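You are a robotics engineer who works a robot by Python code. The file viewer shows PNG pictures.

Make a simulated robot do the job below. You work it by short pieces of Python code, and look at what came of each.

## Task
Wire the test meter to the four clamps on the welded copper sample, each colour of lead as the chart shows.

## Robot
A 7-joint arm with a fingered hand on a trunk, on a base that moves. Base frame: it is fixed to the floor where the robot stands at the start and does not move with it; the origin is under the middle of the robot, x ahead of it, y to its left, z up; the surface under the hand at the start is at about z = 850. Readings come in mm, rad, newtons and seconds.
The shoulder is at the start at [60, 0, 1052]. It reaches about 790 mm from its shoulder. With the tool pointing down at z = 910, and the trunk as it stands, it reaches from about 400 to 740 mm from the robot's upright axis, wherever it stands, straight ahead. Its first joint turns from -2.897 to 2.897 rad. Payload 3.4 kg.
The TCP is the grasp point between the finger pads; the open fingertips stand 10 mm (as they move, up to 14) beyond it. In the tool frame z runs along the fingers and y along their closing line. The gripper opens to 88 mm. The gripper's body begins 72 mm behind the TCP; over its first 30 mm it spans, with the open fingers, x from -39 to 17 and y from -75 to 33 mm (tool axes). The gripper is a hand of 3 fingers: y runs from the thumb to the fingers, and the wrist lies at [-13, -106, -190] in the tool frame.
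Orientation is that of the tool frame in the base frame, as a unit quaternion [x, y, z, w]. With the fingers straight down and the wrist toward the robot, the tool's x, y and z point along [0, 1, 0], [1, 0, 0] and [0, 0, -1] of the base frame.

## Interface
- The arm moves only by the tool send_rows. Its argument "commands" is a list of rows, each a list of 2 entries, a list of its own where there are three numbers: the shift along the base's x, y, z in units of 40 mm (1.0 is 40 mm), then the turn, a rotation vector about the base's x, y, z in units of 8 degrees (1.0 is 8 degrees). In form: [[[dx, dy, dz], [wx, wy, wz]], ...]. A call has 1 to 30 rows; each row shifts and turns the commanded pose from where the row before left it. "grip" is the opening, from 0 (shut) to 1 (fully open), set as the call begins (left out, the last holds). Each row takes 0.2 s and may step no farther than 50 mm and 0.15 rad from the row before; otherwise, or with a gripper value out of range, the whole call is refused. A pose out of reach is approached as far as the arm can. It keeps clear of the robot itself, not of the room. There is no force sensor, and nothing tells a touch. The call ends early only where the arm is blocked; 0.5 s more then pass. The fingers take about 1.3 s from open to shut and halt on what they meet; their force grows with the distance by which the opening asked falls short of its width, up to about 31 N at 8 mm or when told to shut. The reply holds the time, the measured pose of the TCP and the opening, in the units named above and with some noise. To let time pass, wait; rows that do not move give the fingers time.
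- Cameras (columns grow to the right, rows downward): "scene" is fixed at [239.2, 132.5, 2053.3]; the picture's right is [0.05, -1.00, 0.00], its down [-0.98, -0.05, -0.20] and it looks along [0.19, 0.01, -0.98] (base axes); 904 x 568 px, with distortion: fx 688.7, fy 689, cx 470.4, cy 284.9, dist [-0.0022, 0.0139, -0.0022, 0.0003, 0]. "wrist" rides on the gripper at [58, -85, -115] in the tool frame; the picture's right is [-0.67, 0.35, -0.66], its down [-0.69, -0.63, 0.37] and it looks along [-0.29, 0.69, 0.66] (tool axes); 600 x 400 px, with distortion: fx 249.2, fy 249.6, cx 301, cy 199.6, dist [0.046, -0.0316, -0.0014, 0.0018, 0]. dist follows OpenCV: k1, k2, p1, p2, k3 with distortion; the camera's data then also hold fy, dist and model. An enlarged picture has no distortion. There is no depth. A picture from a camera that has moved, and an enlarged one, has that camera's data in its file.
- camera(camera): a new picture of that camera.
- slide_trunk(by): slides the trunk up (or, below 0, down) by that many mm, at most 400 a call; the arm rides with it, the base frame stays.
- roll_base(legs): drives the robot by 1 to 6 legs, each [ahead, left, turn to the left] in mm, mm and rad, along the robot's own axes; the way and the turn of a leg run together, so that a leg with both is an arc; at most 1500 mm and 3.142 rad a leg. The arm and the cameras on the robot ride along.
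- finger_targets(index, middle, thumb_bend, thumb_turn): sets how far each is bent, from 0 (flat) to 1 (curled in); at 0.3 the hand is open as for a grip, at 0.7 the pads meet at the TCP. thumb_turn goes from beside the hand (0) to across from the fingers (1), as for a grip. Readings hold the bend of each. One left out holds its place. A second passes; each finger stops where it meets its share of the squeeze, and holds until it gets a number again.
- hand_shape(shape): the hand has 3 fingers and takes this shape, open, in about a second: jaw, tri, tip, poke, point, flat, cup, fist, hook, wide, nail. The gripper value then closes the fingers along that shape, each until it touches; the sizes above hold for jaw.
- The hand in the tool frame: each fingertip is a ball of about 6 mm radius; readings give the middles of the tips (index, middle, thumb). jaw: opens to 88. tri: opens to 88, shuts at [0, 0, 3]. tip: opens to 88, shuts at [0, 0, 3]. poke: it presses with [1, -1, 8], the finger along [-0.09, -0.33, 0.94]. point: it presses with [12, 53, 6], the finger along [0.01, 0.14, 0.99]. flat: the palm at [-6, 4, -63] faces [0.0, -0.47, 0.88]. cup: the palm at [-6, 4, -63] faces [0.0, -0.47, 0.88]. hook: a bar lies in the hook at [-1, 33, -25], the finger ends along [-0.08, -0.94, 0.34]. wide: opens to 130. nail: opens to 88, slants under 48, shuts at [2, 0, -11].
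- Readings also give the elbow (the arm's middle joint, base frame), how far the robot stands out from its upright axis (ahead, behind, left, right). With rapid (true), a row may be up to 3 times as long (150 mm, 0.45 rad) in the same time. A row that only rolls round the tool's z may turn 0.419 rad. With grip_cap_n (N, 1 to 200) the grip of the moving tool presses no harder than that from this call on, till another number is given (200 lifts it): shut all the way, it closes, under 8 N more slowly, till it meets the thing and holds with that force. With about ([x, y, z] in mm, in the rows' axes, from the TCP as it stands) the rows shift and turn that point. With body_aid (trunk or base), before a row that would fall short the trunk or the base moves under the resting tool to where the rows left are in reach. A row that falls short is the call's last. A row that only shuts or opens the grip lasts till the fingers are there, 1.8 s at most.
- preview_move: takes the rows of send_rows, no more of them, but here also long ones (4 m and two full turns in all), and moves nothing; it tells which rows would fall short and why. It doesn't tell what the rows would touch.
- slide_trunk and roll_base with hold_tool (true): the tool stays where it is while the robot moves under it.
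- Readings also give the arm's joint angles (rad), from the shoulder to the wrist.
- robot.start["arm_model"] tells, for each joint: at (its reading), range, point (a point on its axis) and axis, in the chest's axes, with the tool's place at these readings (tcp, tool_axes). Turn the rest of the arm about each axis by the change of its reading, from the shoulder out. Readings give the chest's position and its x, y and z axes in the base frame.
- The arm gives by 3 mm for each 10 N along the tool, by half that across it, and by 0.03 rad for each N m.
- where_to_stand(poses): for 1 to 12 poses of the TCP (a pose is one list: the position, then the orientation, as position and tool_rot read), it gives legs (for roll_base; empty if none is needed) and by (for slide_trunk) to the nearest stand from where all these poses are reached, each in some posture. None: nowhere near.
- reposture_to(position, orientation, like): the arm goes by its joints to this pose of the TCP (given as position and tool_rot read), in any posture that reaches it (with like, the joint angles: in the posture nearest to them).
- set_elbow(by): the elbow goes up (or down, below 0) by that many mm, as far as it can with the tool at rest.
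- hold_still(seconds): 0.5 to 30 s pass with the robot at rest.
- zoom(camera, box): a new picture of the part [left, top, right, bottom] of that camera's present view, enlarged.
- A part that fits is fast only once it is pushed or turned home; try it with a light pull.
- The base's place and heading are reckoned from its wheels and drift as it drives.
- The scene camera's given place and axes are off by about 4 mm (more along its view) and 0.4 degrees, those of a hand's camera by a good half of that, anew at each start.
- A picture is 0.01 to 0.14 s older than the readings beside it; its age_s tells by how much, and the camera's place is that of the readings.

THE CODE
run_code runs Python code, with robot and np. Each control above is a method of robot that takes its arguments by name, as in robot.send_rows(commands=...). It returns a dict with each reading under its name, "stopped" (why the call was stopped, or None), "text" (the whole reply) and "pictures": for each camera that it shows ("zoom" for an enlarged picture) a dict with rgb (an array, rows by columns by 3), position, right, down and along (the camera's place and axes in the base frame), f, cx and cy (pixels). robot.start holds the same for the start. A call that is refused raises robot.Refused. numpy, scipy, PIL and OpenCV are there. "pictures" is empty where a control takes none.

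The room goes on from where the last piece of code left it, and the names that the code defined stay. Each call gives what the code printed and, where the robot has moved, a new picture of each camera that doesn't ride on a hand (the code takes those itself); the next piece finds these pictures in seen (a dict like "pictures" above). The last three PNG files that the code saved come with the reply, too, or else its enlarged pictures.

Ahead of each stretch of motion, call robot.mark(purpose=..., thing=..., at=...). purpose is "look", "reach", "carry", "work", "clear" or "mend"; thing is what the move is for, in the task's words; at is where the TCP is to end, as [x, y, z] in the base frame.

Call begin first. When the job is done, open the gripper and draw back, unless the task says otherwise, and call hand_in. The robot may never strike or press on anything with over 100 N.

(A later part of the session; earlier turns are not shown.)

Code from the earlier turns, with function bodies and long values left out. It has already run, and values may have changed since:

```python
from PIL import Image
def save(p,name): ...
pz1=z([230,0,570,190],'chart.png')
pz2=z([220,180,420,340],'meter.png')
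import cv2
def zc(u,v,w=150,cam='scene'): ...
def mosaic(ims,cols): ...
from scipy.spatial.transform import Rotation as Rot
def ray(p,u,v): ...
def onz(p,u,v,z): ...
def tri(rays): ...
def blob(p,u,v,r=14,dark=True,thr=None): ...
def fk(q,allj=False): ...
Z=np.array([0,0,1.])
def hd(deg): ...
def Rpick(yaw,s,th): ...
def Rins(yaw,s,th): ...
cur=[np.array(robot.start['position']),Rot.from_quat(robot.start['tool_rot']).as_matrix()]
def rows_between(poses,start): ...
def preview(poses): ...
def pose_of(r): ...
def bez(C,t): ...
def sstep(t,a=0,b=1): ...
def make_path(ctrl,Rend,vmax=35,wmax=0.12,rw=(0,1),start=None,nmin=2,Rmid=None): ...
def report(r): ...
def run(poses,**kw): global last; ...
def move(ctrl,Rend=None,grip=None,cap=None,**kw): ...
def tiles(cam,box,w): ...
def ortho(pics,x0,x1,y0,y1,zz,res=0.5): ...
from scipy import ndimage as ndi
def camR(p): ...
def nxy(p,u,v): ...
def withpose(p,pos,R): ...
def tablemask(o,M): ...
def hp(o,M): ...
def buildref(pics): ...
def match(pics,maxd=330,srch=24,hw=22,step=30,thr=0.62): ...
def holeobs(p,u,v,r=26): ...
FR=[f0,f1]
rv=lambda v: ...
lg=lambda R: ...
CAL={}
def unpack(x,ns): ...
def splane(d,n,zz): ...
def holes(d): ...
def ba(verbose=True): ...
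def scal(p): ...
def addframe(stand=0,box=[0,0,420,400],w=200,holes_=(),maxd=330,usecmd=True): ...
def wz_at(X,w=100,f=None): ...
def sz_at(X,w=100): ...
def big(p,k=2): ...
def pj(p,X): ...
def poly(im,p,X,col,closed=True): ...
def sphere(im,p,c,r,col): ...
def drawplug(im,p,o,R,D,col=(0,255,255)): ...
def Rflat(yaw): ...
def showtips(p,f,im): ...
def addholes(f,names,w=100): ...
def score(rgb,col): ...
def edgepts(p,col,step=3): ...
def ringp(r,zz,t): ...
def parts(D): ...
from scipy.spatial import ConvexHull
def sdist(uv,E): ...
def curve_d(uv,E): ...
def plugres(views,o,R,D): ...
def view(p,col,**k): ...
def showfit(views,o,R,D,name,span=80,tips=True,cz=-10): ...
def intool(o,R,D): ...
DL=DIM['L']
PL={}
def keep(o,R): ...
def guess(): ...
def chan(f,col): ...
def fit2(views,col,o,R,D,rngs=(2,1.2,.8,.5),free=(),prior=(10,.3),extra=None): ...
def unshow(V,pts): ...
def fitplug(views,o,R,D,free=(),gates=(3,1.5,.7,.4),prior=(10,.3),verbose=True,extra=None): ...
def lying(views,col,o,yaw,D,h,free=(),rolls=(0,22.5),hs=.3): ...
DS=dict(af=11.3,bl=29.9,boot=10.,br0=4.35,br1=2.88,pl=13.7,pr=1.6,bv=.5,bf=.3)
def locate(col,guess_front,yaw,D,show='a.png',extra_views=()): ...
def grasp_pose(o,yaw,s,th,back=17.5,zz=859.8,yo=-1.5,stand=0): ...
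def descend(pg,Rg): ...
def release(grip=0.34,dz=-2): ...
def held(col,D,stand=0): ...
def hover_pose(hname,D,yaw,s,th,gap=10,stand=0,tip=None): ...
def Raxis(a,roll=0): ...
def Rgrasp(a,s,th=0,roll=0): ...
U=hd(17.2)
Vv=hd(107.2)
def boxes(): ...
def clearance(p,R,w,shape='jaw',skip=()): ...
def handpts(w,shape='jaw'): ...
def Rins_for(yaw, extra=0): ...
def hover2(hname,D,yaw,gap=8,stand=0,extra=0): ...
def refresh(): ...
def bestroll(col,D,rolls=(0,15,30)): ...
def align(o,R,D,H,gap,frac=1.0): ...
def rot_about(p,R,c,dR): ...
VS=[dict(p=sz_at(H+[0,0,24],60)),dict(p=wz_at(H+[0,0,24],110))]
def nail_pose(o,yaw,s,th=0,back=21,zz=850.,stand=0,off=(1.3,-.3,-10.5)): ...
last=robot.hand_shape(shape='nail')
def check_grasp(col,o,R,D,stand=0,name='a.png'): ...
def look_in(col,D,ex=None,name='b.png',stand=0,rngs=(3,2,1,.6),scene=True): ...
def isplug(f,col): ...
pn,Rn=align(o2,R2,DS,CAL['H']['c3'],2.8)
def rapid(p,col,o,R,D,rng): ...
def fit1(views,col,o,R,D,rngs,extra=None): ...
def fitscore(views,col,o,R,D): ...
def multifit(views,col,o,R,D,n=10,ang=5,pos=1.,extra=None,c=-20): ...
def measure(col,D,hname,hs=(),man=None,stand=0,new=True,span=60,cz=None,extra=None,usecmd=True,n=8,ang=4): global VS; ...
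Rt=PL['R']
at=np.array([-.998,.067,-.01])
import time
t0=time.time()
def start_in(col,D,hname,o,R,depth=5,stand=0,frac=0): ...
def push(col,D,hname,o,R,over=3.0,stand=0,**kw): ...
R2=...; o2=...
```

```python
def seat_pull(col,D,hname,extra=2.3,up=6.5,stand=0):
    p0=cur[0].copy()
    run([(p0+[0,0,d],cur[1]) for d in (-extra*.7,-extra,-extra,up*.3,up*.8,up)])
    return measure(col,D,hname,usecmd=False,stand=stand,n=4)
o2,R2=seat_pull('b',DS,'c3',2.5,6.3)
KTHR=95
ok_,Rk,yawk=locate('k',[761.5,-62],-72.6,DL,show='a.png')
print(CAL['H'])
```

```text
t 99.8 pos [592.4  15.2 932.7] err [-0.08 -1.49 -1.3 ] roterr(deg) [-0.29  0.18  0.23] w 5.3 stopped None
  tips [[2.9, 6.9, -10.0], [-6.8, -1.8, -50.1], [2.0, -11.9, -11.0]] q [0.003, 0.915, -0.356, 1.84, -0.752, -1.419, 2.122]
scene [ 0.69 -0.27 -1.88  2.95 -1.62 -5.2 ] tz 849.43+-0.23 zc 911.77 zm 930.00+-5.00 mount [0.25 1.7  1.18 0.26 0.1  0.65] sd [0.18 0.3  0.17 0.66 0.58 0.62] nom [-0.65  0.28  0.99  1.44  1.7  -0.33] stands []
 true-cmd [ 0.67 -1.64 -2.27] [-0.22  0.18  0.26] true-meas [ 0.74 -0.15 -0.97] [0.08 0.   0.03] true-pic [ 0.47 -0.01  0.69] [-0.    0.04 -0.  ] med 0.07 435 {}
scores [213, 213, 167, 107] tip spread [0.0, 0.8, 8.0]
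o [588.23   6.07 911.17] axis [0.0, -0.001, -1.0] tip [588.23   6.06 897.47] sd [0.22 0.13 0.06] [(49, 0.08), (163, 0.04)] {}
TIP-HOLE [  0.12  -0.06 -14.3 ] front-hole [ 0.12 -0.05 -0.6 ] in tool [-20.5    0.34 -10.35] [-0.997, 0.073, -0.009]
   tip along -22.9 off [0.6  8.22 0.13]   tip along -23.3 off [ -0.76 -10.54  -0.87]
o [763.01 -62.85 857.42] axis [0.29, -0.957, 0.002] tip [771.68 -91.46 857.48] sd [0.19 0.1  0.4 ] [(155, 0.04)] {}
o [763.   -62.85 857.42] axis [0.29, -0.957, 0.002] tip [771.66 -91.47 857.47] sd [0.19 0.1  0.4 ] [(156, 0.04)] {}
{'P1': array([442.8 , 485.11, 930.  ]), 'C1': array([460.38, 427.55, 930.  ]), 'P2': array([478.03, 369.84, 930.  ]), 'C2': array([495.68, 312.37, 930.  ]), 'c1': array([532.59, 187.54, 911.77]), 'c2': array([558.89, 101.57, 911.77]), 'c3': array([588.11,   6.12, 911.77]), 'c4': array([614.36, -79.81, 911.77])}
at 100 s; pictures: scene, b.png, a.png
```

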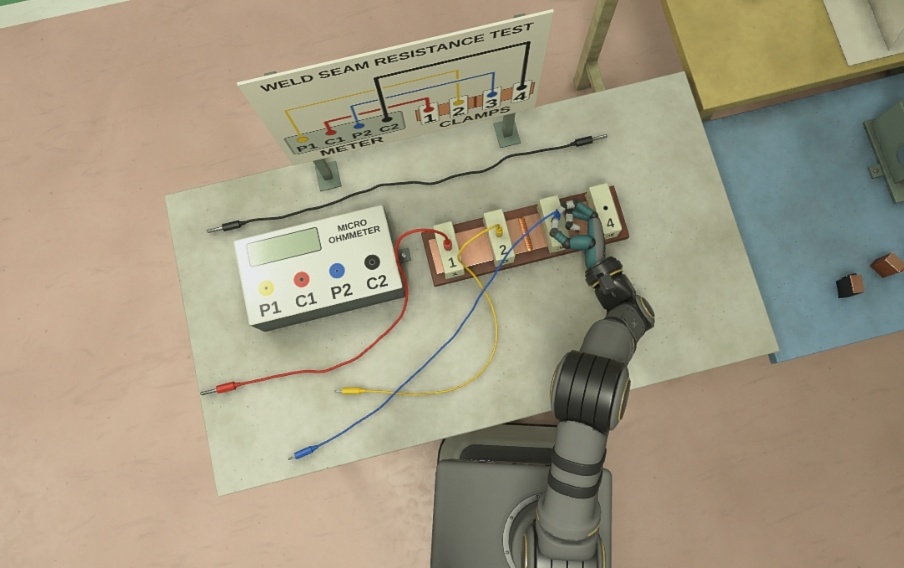

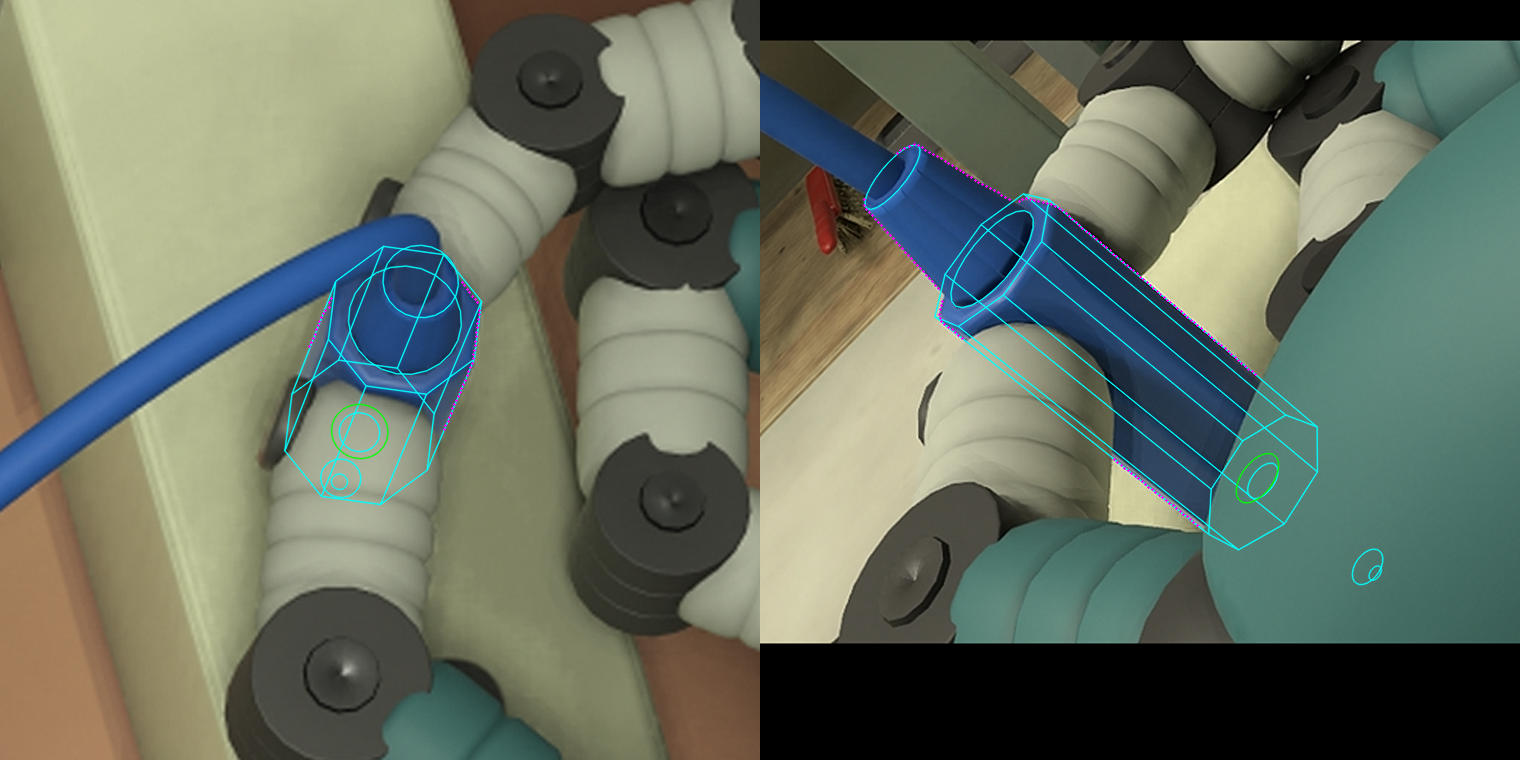

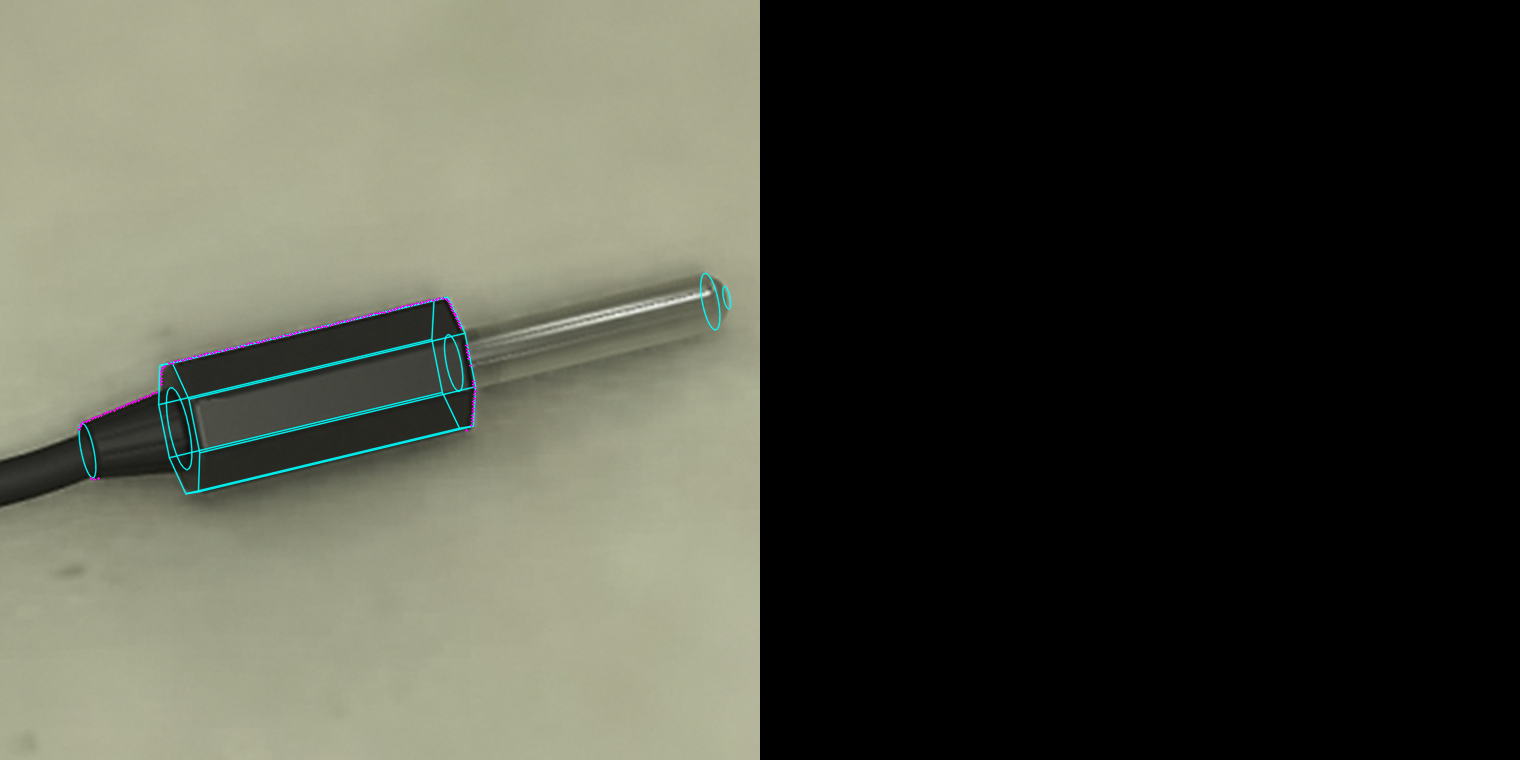

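```python
pgk,Rgk=nail_pose(ok_,yawk,-1,1.5,back=20,zz=846)
hv4=CAL['H']['c4']+[0,0,35]
def plist(p,R): return list(map(float,p))+list(map(float,Rot.from_matrix(R).as_quat()))
print(robot.where_to_stand(poses=[plist(pgk,Rgk),plist(hv4,Rins(66,-1,2))])['text'])
zt=cur[1][:,2].copy();zt[2]=0
p1=cur[0]+[0,0,-1.8];p2=p1-50*zt+[0,-25,65]
pathA=make_path([p1-22*zt+[0,0,14],p2],cur[1],start=(p1,cur[1]),vmax=25)
print([min(clearance(p,R_,30,'nail').values()) for p,R_ in pathA])
robot.mark(purpose='clear',thing='blue plug in clamp 3',at=list(map(float,p2)))
r=release(0.33,-1.8)
r=run(pathA)
robot.mark(purpose='reach',thing='black lead, right plug',at=list(map(float,pgk)))
r=robot.roll_base(legs=[[49,-92,0.303]],hold_tool=True);last=r
print(r['text'])
```

```text
legs: [[150.0, -75.0, 0.0]]
by: -100.0
[(0.7, 'mid3.0'), (9.8, 'mid3.0'), (25.3, 'mid3.0'), (41.3, 'mid3.0'), (54.5, 'mid2.8'), (60.8, 'mid2.6')]
t 101.0 pos [592.5  15.5 932.7] err [ 0.02 -1.19  0.5 ] roterr(deg) [-0.18  0.15  0.34] w 29.2 stopped None
  tips [[1.5, 20.0, -9.4], [-6.7, -2.8, -42.8], [2.2, -22.1, -11.1]] q [0.003, 0.916, -0.354, 1.84, -0.749, -1.421, 2.121]
t 102.8 pos [572.7 -57.5 998. ] err [-0.59 -3.02  0.8 ] roterr(deg) [-0.18  0.15  0.34] w 29.2 stopped None
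  tips [[1.5, 20.0, -9.4], [-6.9, -2.8, -40.2], [1.6, -20.8, -11.0]] q [0.089, 0.763, -0.492, 1.862, -0.941, -1.475, 2.29]
clock: 105.8
position: [573.4, -52.4, 995.8]
tool_rot: [0.596, 0.375, 0.573, -0.419]
width: 29.2
shape: nail
bend: [0.66, 0.93, 0.49, 1.0]
fingertips: [[1.5, 20.0, -9.4], [-6.9, -2.8, -40.2], [1.6, -20.8, -11.0]]
joint angles: [0.147, 0.606, -0.597, 2.225, -0.848, -1.527, 2.138]
elbow: [291.3, -56.4, 1250.2]
trunk travel left (down, up): [-525.0, 65.0]
robot x, y, heading: [63.1, -81.1, 0.313]
stands out: [521.0, 254.0, 276.0, 272.0]
chest position: [62.5, -83.4, 1051.3]
chest axes: [[0.9514, 0.3078, 0.0003], [-0.3078, 0.9514, 0.0001], [-0.0003, -0.0002, 1.0]]
at 106 s; pictures: scene
```

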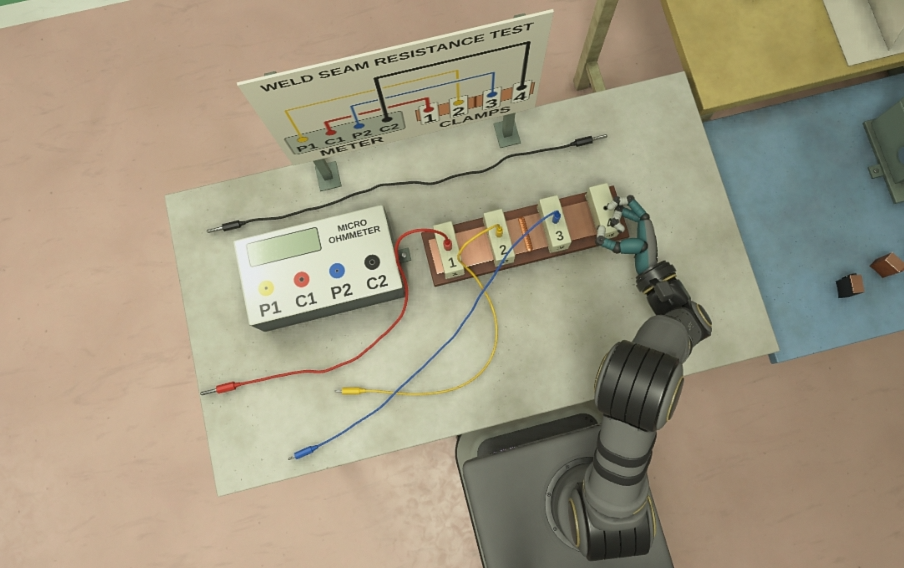

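```python
cur[0],cur[1]=pose_of(last)
f=addframe(stand=1,box=[0,0,600,400],maxd=450,usecmd=False);ba(1)
def trueT(f=None):
    f=FR[-1] if f is None else f;sp_,sR_=CAL['stand'][f['stand']];return sR_@f['T'][0]+sp_,sR_@f['T'][1]
def cmd_for(p,R):
    # command that should bring the true tool to the world pose p,R, from the last frame's offset
    f=FR[-1];sp_,sR_=CAL['stand'][f['stand']]
    return sR_.T@(p-sp_)-(f['T'][0]-f['cmd'][0]),(f['T'][1]@f['cmd'][1].T).T@sR_.T@R
LASTS=sz_at(ok_-10*hd(yawk),100)
pw_,Rw_=nail_pose(ok_,yawk,-1,1.5,back=20,zz=849)
pg,Rg=cmd_for(pw_,Rw_);print(pw_,pg)
pathB=make_path([cur[0]+[60,-10,10],pg+[0,0,150],pg+[0,0,25]],Rg,rw=(0,.75),vmax=36,wmax=.14)[:-1]+descend(pg,Rg)
print([min(clearance(p,R_,28,'nail').values()) for p,R_ in pathB])
pv=preview(pathB)
save(zc(530,110,200),'a.png')
```

```text
scene [ 0.67 -0.3  -1.97  2.97 -1.66 -5.21] tz 849.43+-0.23 zc 911.77 zm 930.00+-5.00 mount [0.26 1.71 1.18 0.25 0.1  0.66] sd [0.17 0.3  0.17 0.66 0.57 0.61] nom [-0.66  0.27  0.97  1.45  1.7  -0.32] stands [ 0.69  1.66 -6.07]
 true-cmd [-0.37 -0.24  0.42] [0.01 0.02 0.01] true-meas [-0.37 -0.24  0.42] [0.01 0.02 0.01] true-pic [0.58 0.38 0.63] [-0.04  0.03 -0.02] med 0.06 248 {}
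[757.95 -45.13 849.  ] [757.9  -41.95 848.58]
[(63.3, 'mid2.6'), (68.5, 'mid2.0'), (73.4, 'mid2.0'), (77.7, 'mid2.0'), (81.1, 'mid2.0'), (81.9, 'thb1.0'), (81.1, 'thb1.0'), (79.7, 'thb1.0'), (77.7, 'thb1.0'), (74.8, 'thb1.0'), (71.0, 'thb1.0'), (67.5, 'thb1.0'), (64.0, 'thb1.0'), (59.5, 'thb1.0'), (56.8, 'thb1.0'), (40.3, 'idx0.0'), (19.2, 'idx0.0'), (10.2, 'idx0.0'), (5.2, 'idx0.0'), (3.2, 'idx0.0')]
every row is in reach
fingertips at the last pose, as now bent (base frame): [[777.0, -33.0, 859.0], [757.0, -48.0, 890.0], [737.0, -45.0, 860.0]]
at 106 s; pictures: scene, a.png
```

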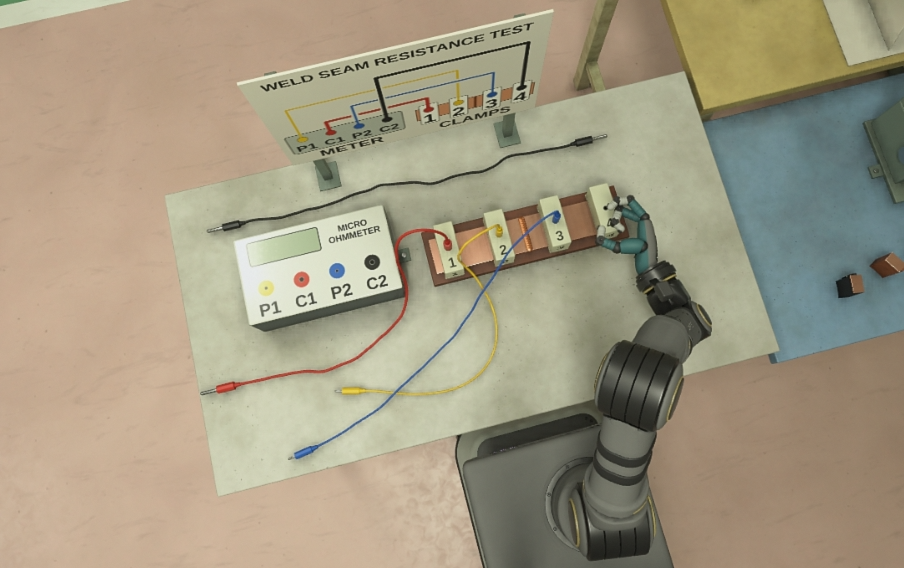

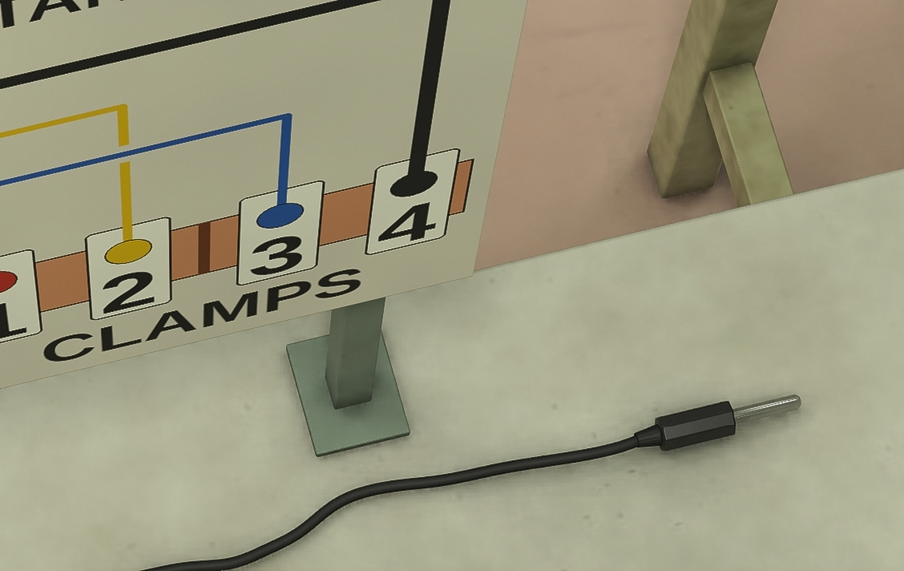

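```python
r=run(pathB,grip=0.29)
KTHR=70
ok_,Rk=check_grasp('k',ok_,Rk,DL,stand=1)
```

```text
t 110.1 pos [758.7 -42.4 847.6] err [ 0.8  -0.45 -0.98] roterr(deg) [-0.13  0.06 -0.01] w 26.3 stopped None
  tips [[1.6, 19.4, -11.3], [-6.9, -2.8, -40.2], [2.2, -19.1, -12.2]] q [-0.051, 1.262, -0.902, 0.93, -1.737, -0.794, 2.208]
scene [ 0.49 -0.39 -1.66  3.06 -1.68 -5.12] tz 849.32+-0.21 zc 911.68 zm 930.00+-5.00 mount [0.21 1.62 1.15 0.31 0.14 0.62] sd [0.17 0.29 0.17 0.65 0.56 0.6 ] nom [-0.63  0.27  0.98  1.48  1.78 -0.32] stands [ 0.55  1.37 -6.01]
 true-cmd [0.31 0.16 0.24] [-0.09  0.08 -0.  ] true-meas [-0.49  0.62  1.22] [0.04 0.02 0.01] true-pic [ 0.35 -1.43  1.7 ] [-0.05 -0.08  0.06] med 0.07 107 {}
o [763.08 -62.95 856.87] axis [0.288, -0.958, 0.005] tip [771.7  -91.58 857.02] sd [0.16 0.05 0.35] [(278, 0.06), (98, 0.07)] {}
tip: back 20.5 side 20.2 above table 10.7
tip: back 12.6 side -2.0 above table 39.9
tip: back 21.0 side -18.3 above table 11.7
plug above table 7.544282764378181 in tool [-18.76  -0.82  -7.53] [-1.   -0.    0.02]
at 110 s; pictures: scene, a.png
```

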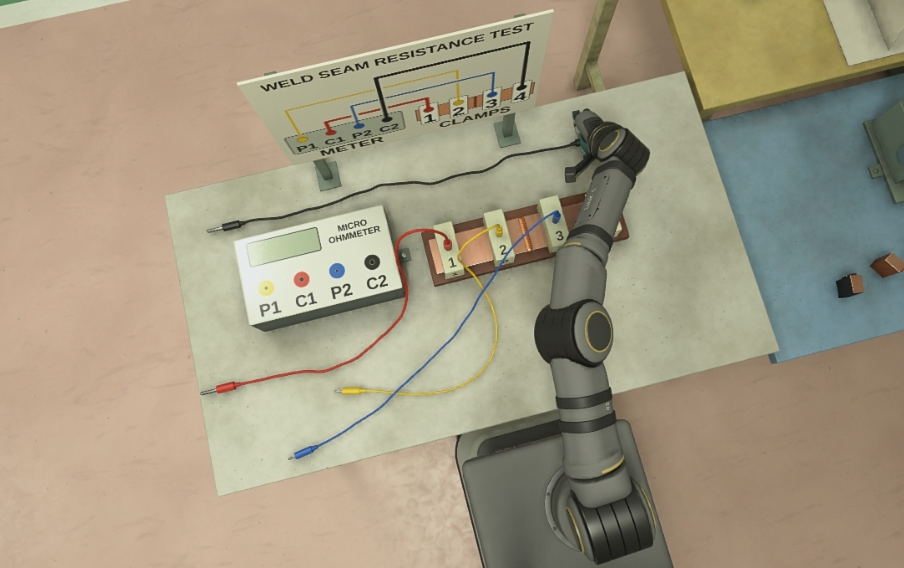

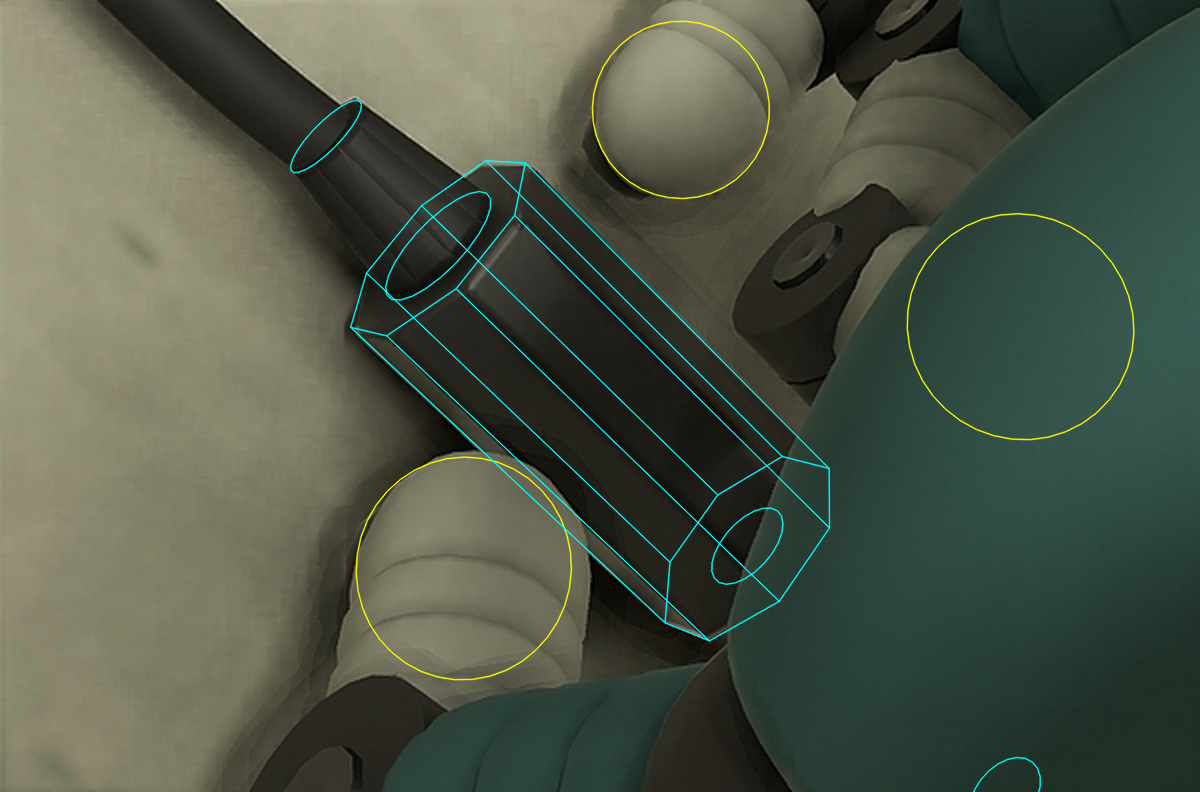

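```python
def pinch_lift(col,D,dz,stand,lift=42,cap=12,dxy=(0,0)):
    p0=cur[0]+[dxy[0],dxy[1],dz];R_=cur[1]
    run([(p0,R_)]*7,grip=0,grip_cap_n=5)
    PL['o']=PL['o']-R_.T@np.array([dxy[0],dxy[1],dz])
    run([(p0+[0,0,d],R_) for d in (0,0,4,12,20,28,36,lift)],grip=0,grip_cap_n=cap)
    f=addframe(stand=stand,box=[0,0,600,400],maxd=450,usecmd=False);ba(1)
    o,R=guess();s=np.sign(PL['R'][0,2])
    vv=[dict(p=sz_at(o-15*R[:,2],70)),dict(p=wz_at(o-(15 if s<0 else 5)*R[:,2],130 if s<0 else 220))]
    o,R=multifit(vv,col,o,R,D,n=10,ang=7,c=-21);keep(o,R);showfit(vv,o,R,D,'b.png',span=80,cz=-10)
    print('in tool',PL['o'],np.round(PL['R'][:,2],3).tolist(),'above table',o[2]-CAL['tz'])
    for t in last['fingertips'][::2]:
        d=np.array(t)-PL['o'];s=d@PL['R'][:,2];print('   tip along %.1f'%s,'off',d-s*PL['R'][:,2],end='')
    print();return o,R
o2,R2=pinch_lift('k',DL,-2.6,1)
```

```text
t 111.7 pos [757.5 -41.6 846.5] err [-0.4   0.35  0.52] roterr(deg) [-0.13  0.06 -0.01] w 10.9 stopped None
  tips [[3.2, 10.4, -10.5], [-6.8, -2.7, -45.3], [1.8, -13.6, -12.4]] q [-0.051, 1.265, -0.901, 0.93, -1.733, -0.789, 2.204]
t 113.9 pos [759.3 -40.6 888.5] err [1.4  1.35 0.52] roterr(deg) [-0.13  0.06 -0.01] w 9.8 stopped None
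  tips [[3.0, 9.3, -11.3], [-6.9, -2.7, -48.0], [2.5, -12.9, -11.7]] q [-0.065, 1.204, -0.946, 0.927, -1.778, -0.857, 2.258]
scene [ 0.46 -0.31 -1.34  3.05 -1.61 -5.08] tz 849.28+-0.21 zc 911.65 zm 930.00+-5.00 mount [0.22 1.56 1.2  0.36 0.17 0.59] sd [0.17 0.28 0.17 0.64 0.56 0.6 ] nom [-0.61  0.27  1.    1.51  1.85 -0.31] stands [ 0.3   1.12 -6.24]
 true-cmd [ 0.51  0.93 -1.06] [-0.1   0.11 -0.  ] true-meas [-0.89 -0.41 -1.58] [0.03 0.05 0.01] true-pic [-0.18 -1.42  0.58] [-0.09 -0.03  0.06] med 0.07 154 {}
scores [195, 194, 194, 194, 194, 193] tip spread [0.0, 0.0, 0.0, 0.0, 0.1]
o [762.1  -62.74 899.66] axis [0.278, -0.96, 0.042] tip [770.4  -91.44 900.92] sd [0.44 0.09 0.56] [(106, 0.11), (144, 0.07)] {}
in tool [-18.74  -1.77 -12.22] [-1.0, -0.012, -0.015] above table 50.38192270768195
   tip along -21.9 off [-0.14 10.81  0.6 ]   tip along -21.1 off [  0.13 -11.38   0.21]
at 114 s; pictures: scene, b.png
```

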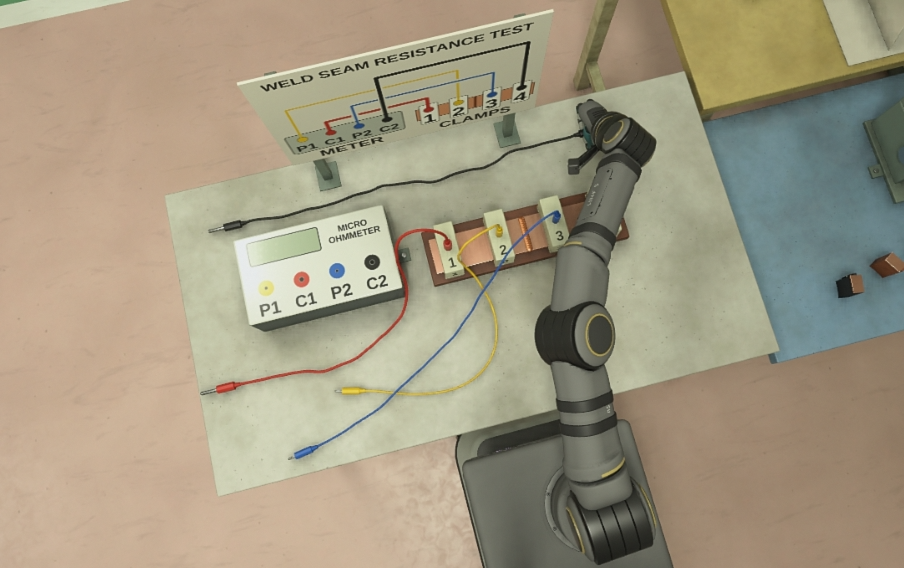

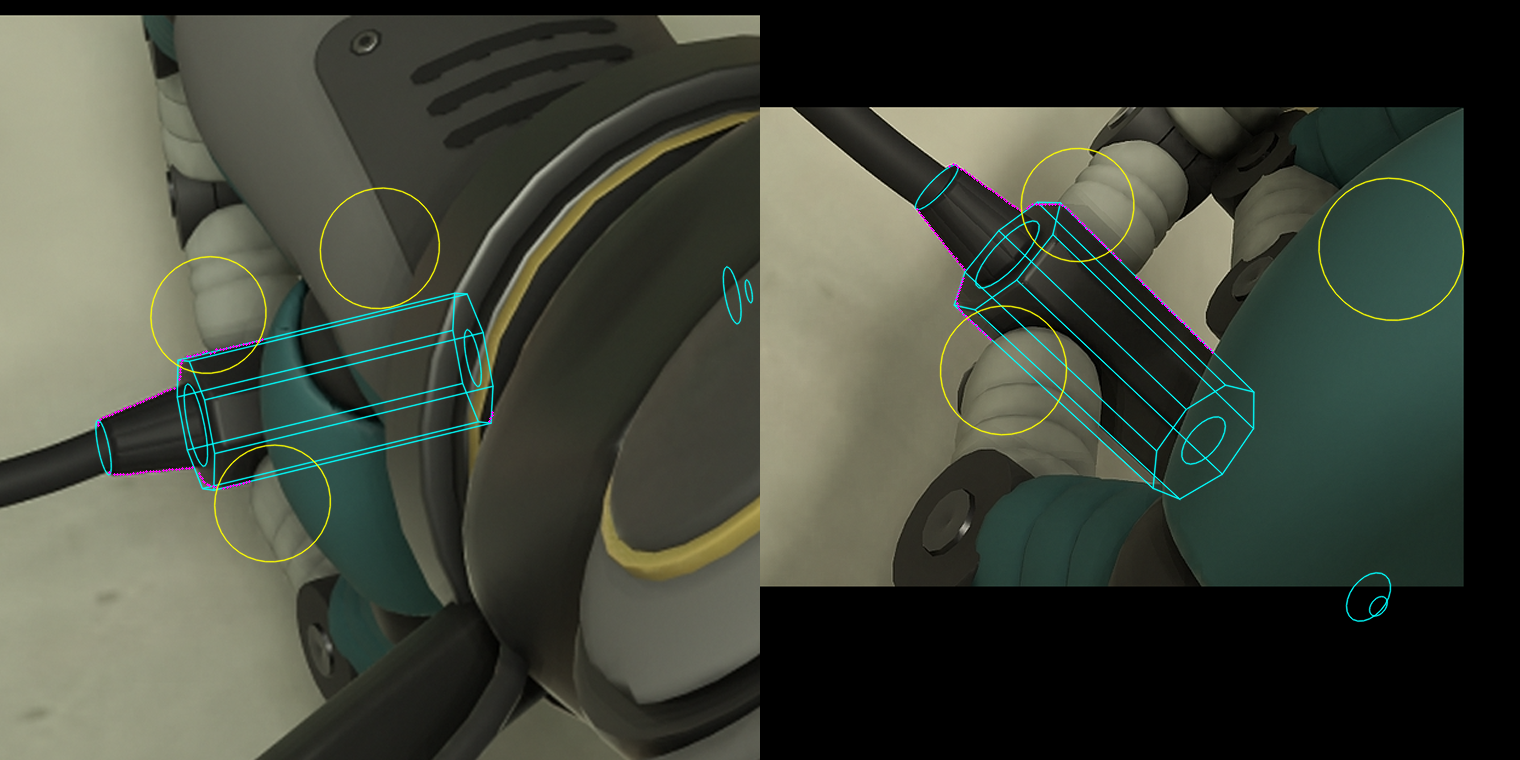

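```python
c1=scal(pz1)
# chart corners from the scene view, on a vertical plane at various u
def onu(p,u,v,uu):
    o,d=ray(p,u,v);t=(uu-o@U)/(d@U);X=o+t*d;return np.array([X@U,X@Vv,X[2]])
for uu in (740,748,756): print(uu,onu(c1,169,471,uu),onu(c1,810,319,uu),onu(c1,20,254,uu),onu(c1,860,60,uu))
for n,(u,v) in dict(footFL=(240,540),footFR=(296,526),footBR=(282,461),postFL=(252,512),postFR=(271,507)).items():
    X=onz(c1,u,v,853);print(n,X@U,X@Vv)
c2=scal(pz2)
for n,(u,v) in dict(mBL=(144,216),mBR=(678,88),mFL=(201,517),mFR=(746,383)).items():
    X=onz(c2,u,v,930);print(n,X@U,X@Vv)
print(ok_@U,ok_@Vv)
fr=FR[4];ims=[]
for p in fr['pics']:
    q=withpose(p,*fr['cam']);X=752*U+248*Vv+[0,0,935];uv=pj(q,X)[0]
    if 0<uv[0]<600 and 0<uv[1]<396: im=p['rgb'].copy();cv2.circle(im,tuple(map(int,uv)),4,(255,0,255),1);ims.append(im);qq=q
Image.fromarray(mosaic(ims,2)).save('a.png')
```

```text
740 [740.   234.94 989.51] [ 740.   -173.32  985.17] [ 740.    234.31 1264.78] [ 740.   -172.73 1261.7 ]
748 [748.   237.99 971.5 ] [ 748.   -177.2   967.09] [ 748.    237.34 1251.44] [ 748.  -176.6 1248.3]
756 [756.   241.03 953.49] [ 756.   -181.08  949.01] [ 756.    240.37 1238.09] [ 756.   -180.47 1234.9 ]
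footFL 739.2869600317296 220.80071745693502
footFR 739.5248467193277 181.3852073276606
footBR 788.1998734002992 180.67874214871887
postFL 757.0221466855184 208.58801602311172
postFR 757.2894322006166 195.14150540761122
mBL 660.2692581430738 370.0221755725906
mBR 658.6581204205648 111.34002935215995
mFL 512.3818144434118 370.8923371283254
mFR 510.85207739839586 112.98123248057861
710.3414967516987 -285.7889606590786
at 114 s; pictures: a.png
```

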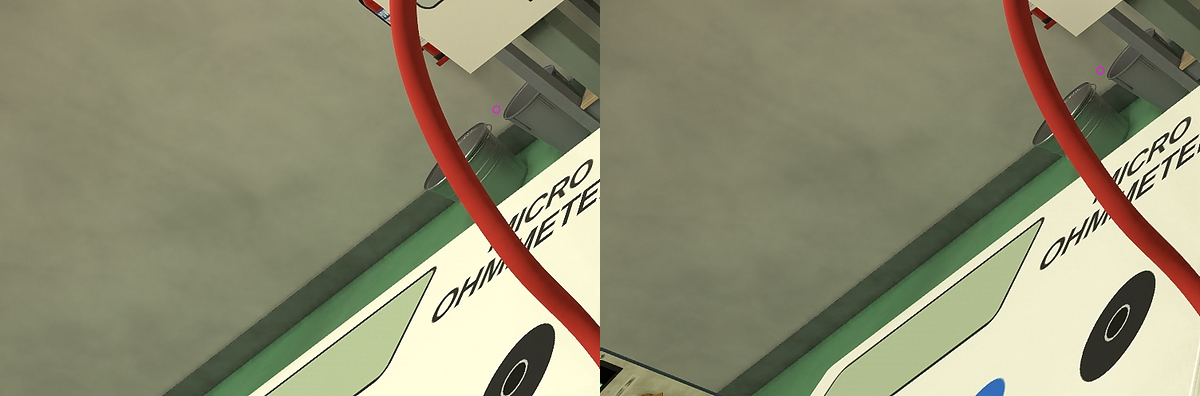

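```python
def hover3(hname,D,yaw,gap=8,extra=0):
    Ri=Rins_for(yaw,extra);tipT=PL['o']+PL['R'][:,2]*D['pl']
    return cmd_for(CAL['H'][hname]+[0,0,gap]-Ri@tipT,Ri)
hov,Ri=hover3('c4',DL,64,gap=9,extra=0)
W=lambda u,v,z_:u*U+v*Vv+z_*Z
path=make_path([W(716,-268,975),W(725,-300,985),W(660,-290,985),hov+[8,0,8],hov],Ri,rw=(0.03,0.7),vmax=28,wmax=0.13)
print(len(path),hov,[(round(p@U),round(p@Vv),round(p[2]),min(clearance(p,R_,10,'nail').values())[0]) for p,R_ in path],clearance(hov-[0,0,39],Ri,10,'nail'))
pv=preview(path)
assert 'every row is in reach' in pv['text']
robot.mark(purpose='carry',thing='black lead, right plug to clamp 4',at=list(map(float,hov-[0,0,39])))
r=run(path)
KTHR=80
o2,R2=measure('k',DL,'c4',stand=1,usecmd=False,n=12,ang=8)
```

```text
19 [620.6  -67.93 970.54] [(712, -265, 897, 51.7), (713, -267, 915, 69.9), (714, -270, 933, 76.9), (713, -273, 945, 80.8), (712, -276, 953, 83.1), (709, -278, 960, 84.1), (706, -280, 965, 83.9), (702, -281, 969, 82.8), (697, -282, 973, 80.8), (692, -282, 975, 77.9), (685, -282, 977, 74.3), (677, -282, 979, 70.2), (668, -280, 980, 65.8), (656, -278, 980, 61.9), (643, -274, 980, 48.7), (623, -268, 979, 36.2), (598, -259, 977, 39.0), (581, -252, 974, 41.7), (573, -248, 971, 39.5)] {'c1': (238.4, 'thb1.0'), 'c2': (148.9, 'thb1.0'), 'c3': (51.0, 'thb1.0'), 'c4': (2.2, 'mid1.4'), 'cu': (41.4, 'body0.4'), 'base': (39.4, 'body0.8'), 'meter': (343.9, 'thb1.0'), 'table': (22.3, 'body3.0')}
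every row is in reach
fingertips at the last pose, as now bent (base frame): [[624.0, -81.0, 974.0], [597.0, -111.0, 963.0], [603.0, -73.0, 973.0]]
t 118.3 pos [619.7 -67.7 972.4] err [-0.9   0.23  1.86] roterr(deg) [-0.18  0.18 -0.12] w 9.7 stopped None
  tips [[3.0, 9.3, -11.3], [-6.9, -2.7, -48.0], [1.7, -11.9, -12.1]] q [0.332, 0.745, -0.377, 2.039, -0.745, -1.477, 2.021]
scene [ 0.33 -0.24 -1.    3.03 -1.59 -4.99] tz 849.20+-0.20 zc 911.59 zm 930.00+-5.00 mount [0.17 1.47 1.21 0.44 0.19 0.55] sd [0.17 0.28 0.16 0.63 0.55 0.59] nom [-0.64  0.27  1.01  1.49  1.86 -0.3 ] stands [ 0.42  1.32 -6.06]
 true-cmd [-0.75  1.26  0.65] [-0.11  0.11 -0.07] true-meas [ 0.15  1.03 -1.21] [ 0.08 -0.06  0.05] true-pic [0.2  0.51 0.78] [ 0.03 -0.03  0.11] med 0.06 186 {}
scores [108, 107, 105, 105, 105, 91] tip spread [0.1, 0.1, 0.0, 0.1, 0.5]
o [614.21 -81.67 951.76] axis [-0.009, -0.135, -0.991] tip [613.94 -85.71 922.14] sd [0.21 0.15 0.27] [(67, 0.13), (60, 0.09)] {}
TIP-HOLE [-0.42 -5.9  10.54] front-hole [-0.14 -1.87 40.17] in tool [-19.23   0.22 -14.05] [-0.989, 0.039, -0.14]
   tip along -22.0 off [ 0.44  9.94 -0.33]   tip along -21.5 off [ -0.3  -11.28  -1.05]
at 118 s; pictures: scene, b.png
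```

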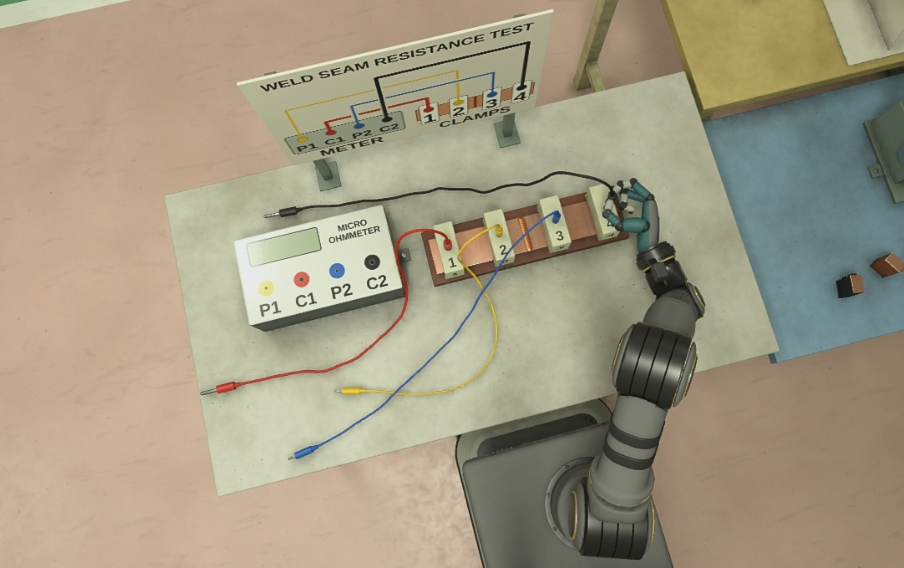

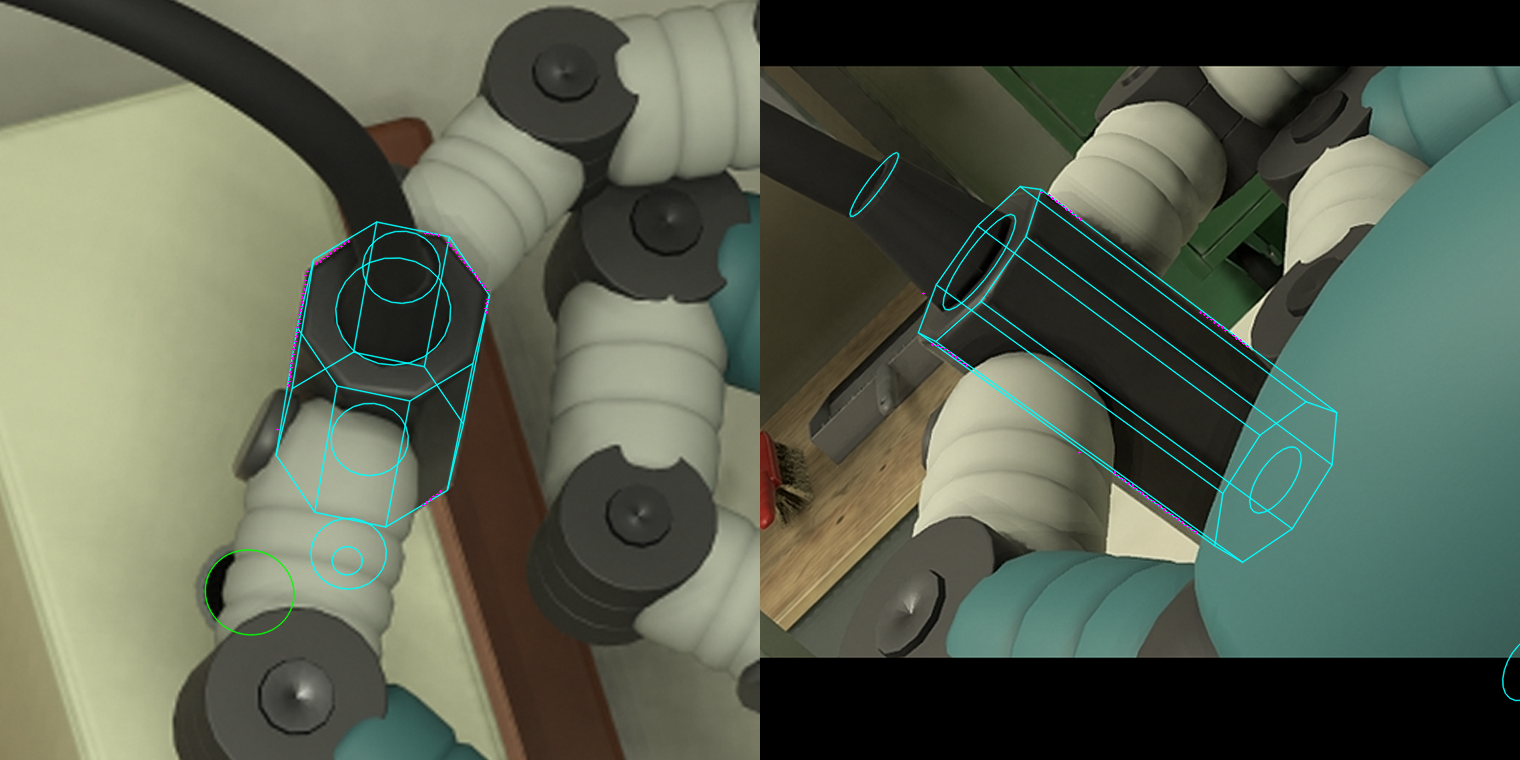

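```python
def gam(im,g=.5,mx=130): return (np.clip(im/mx,0,1)**g*255).astype(np.uint8)
def showgam(o,R,D,name='a.png'):
    ims=[]
    for V in VS:
        q=V['shown'];ims.append(gam(q['rgb'].astype(float),.8,110))
    for V in VS:
        q=V['shown'];im=gam(q['rgb'].astype(float),.8,110);drawplug(im,q,o,R,D,(255,0,0));ims.append(im)
    Image.fromarray(mosaic(ims,2)).save(name)
showgam(o2,R2,DL)
```

```text
at 118 s; pictures: a.png
```

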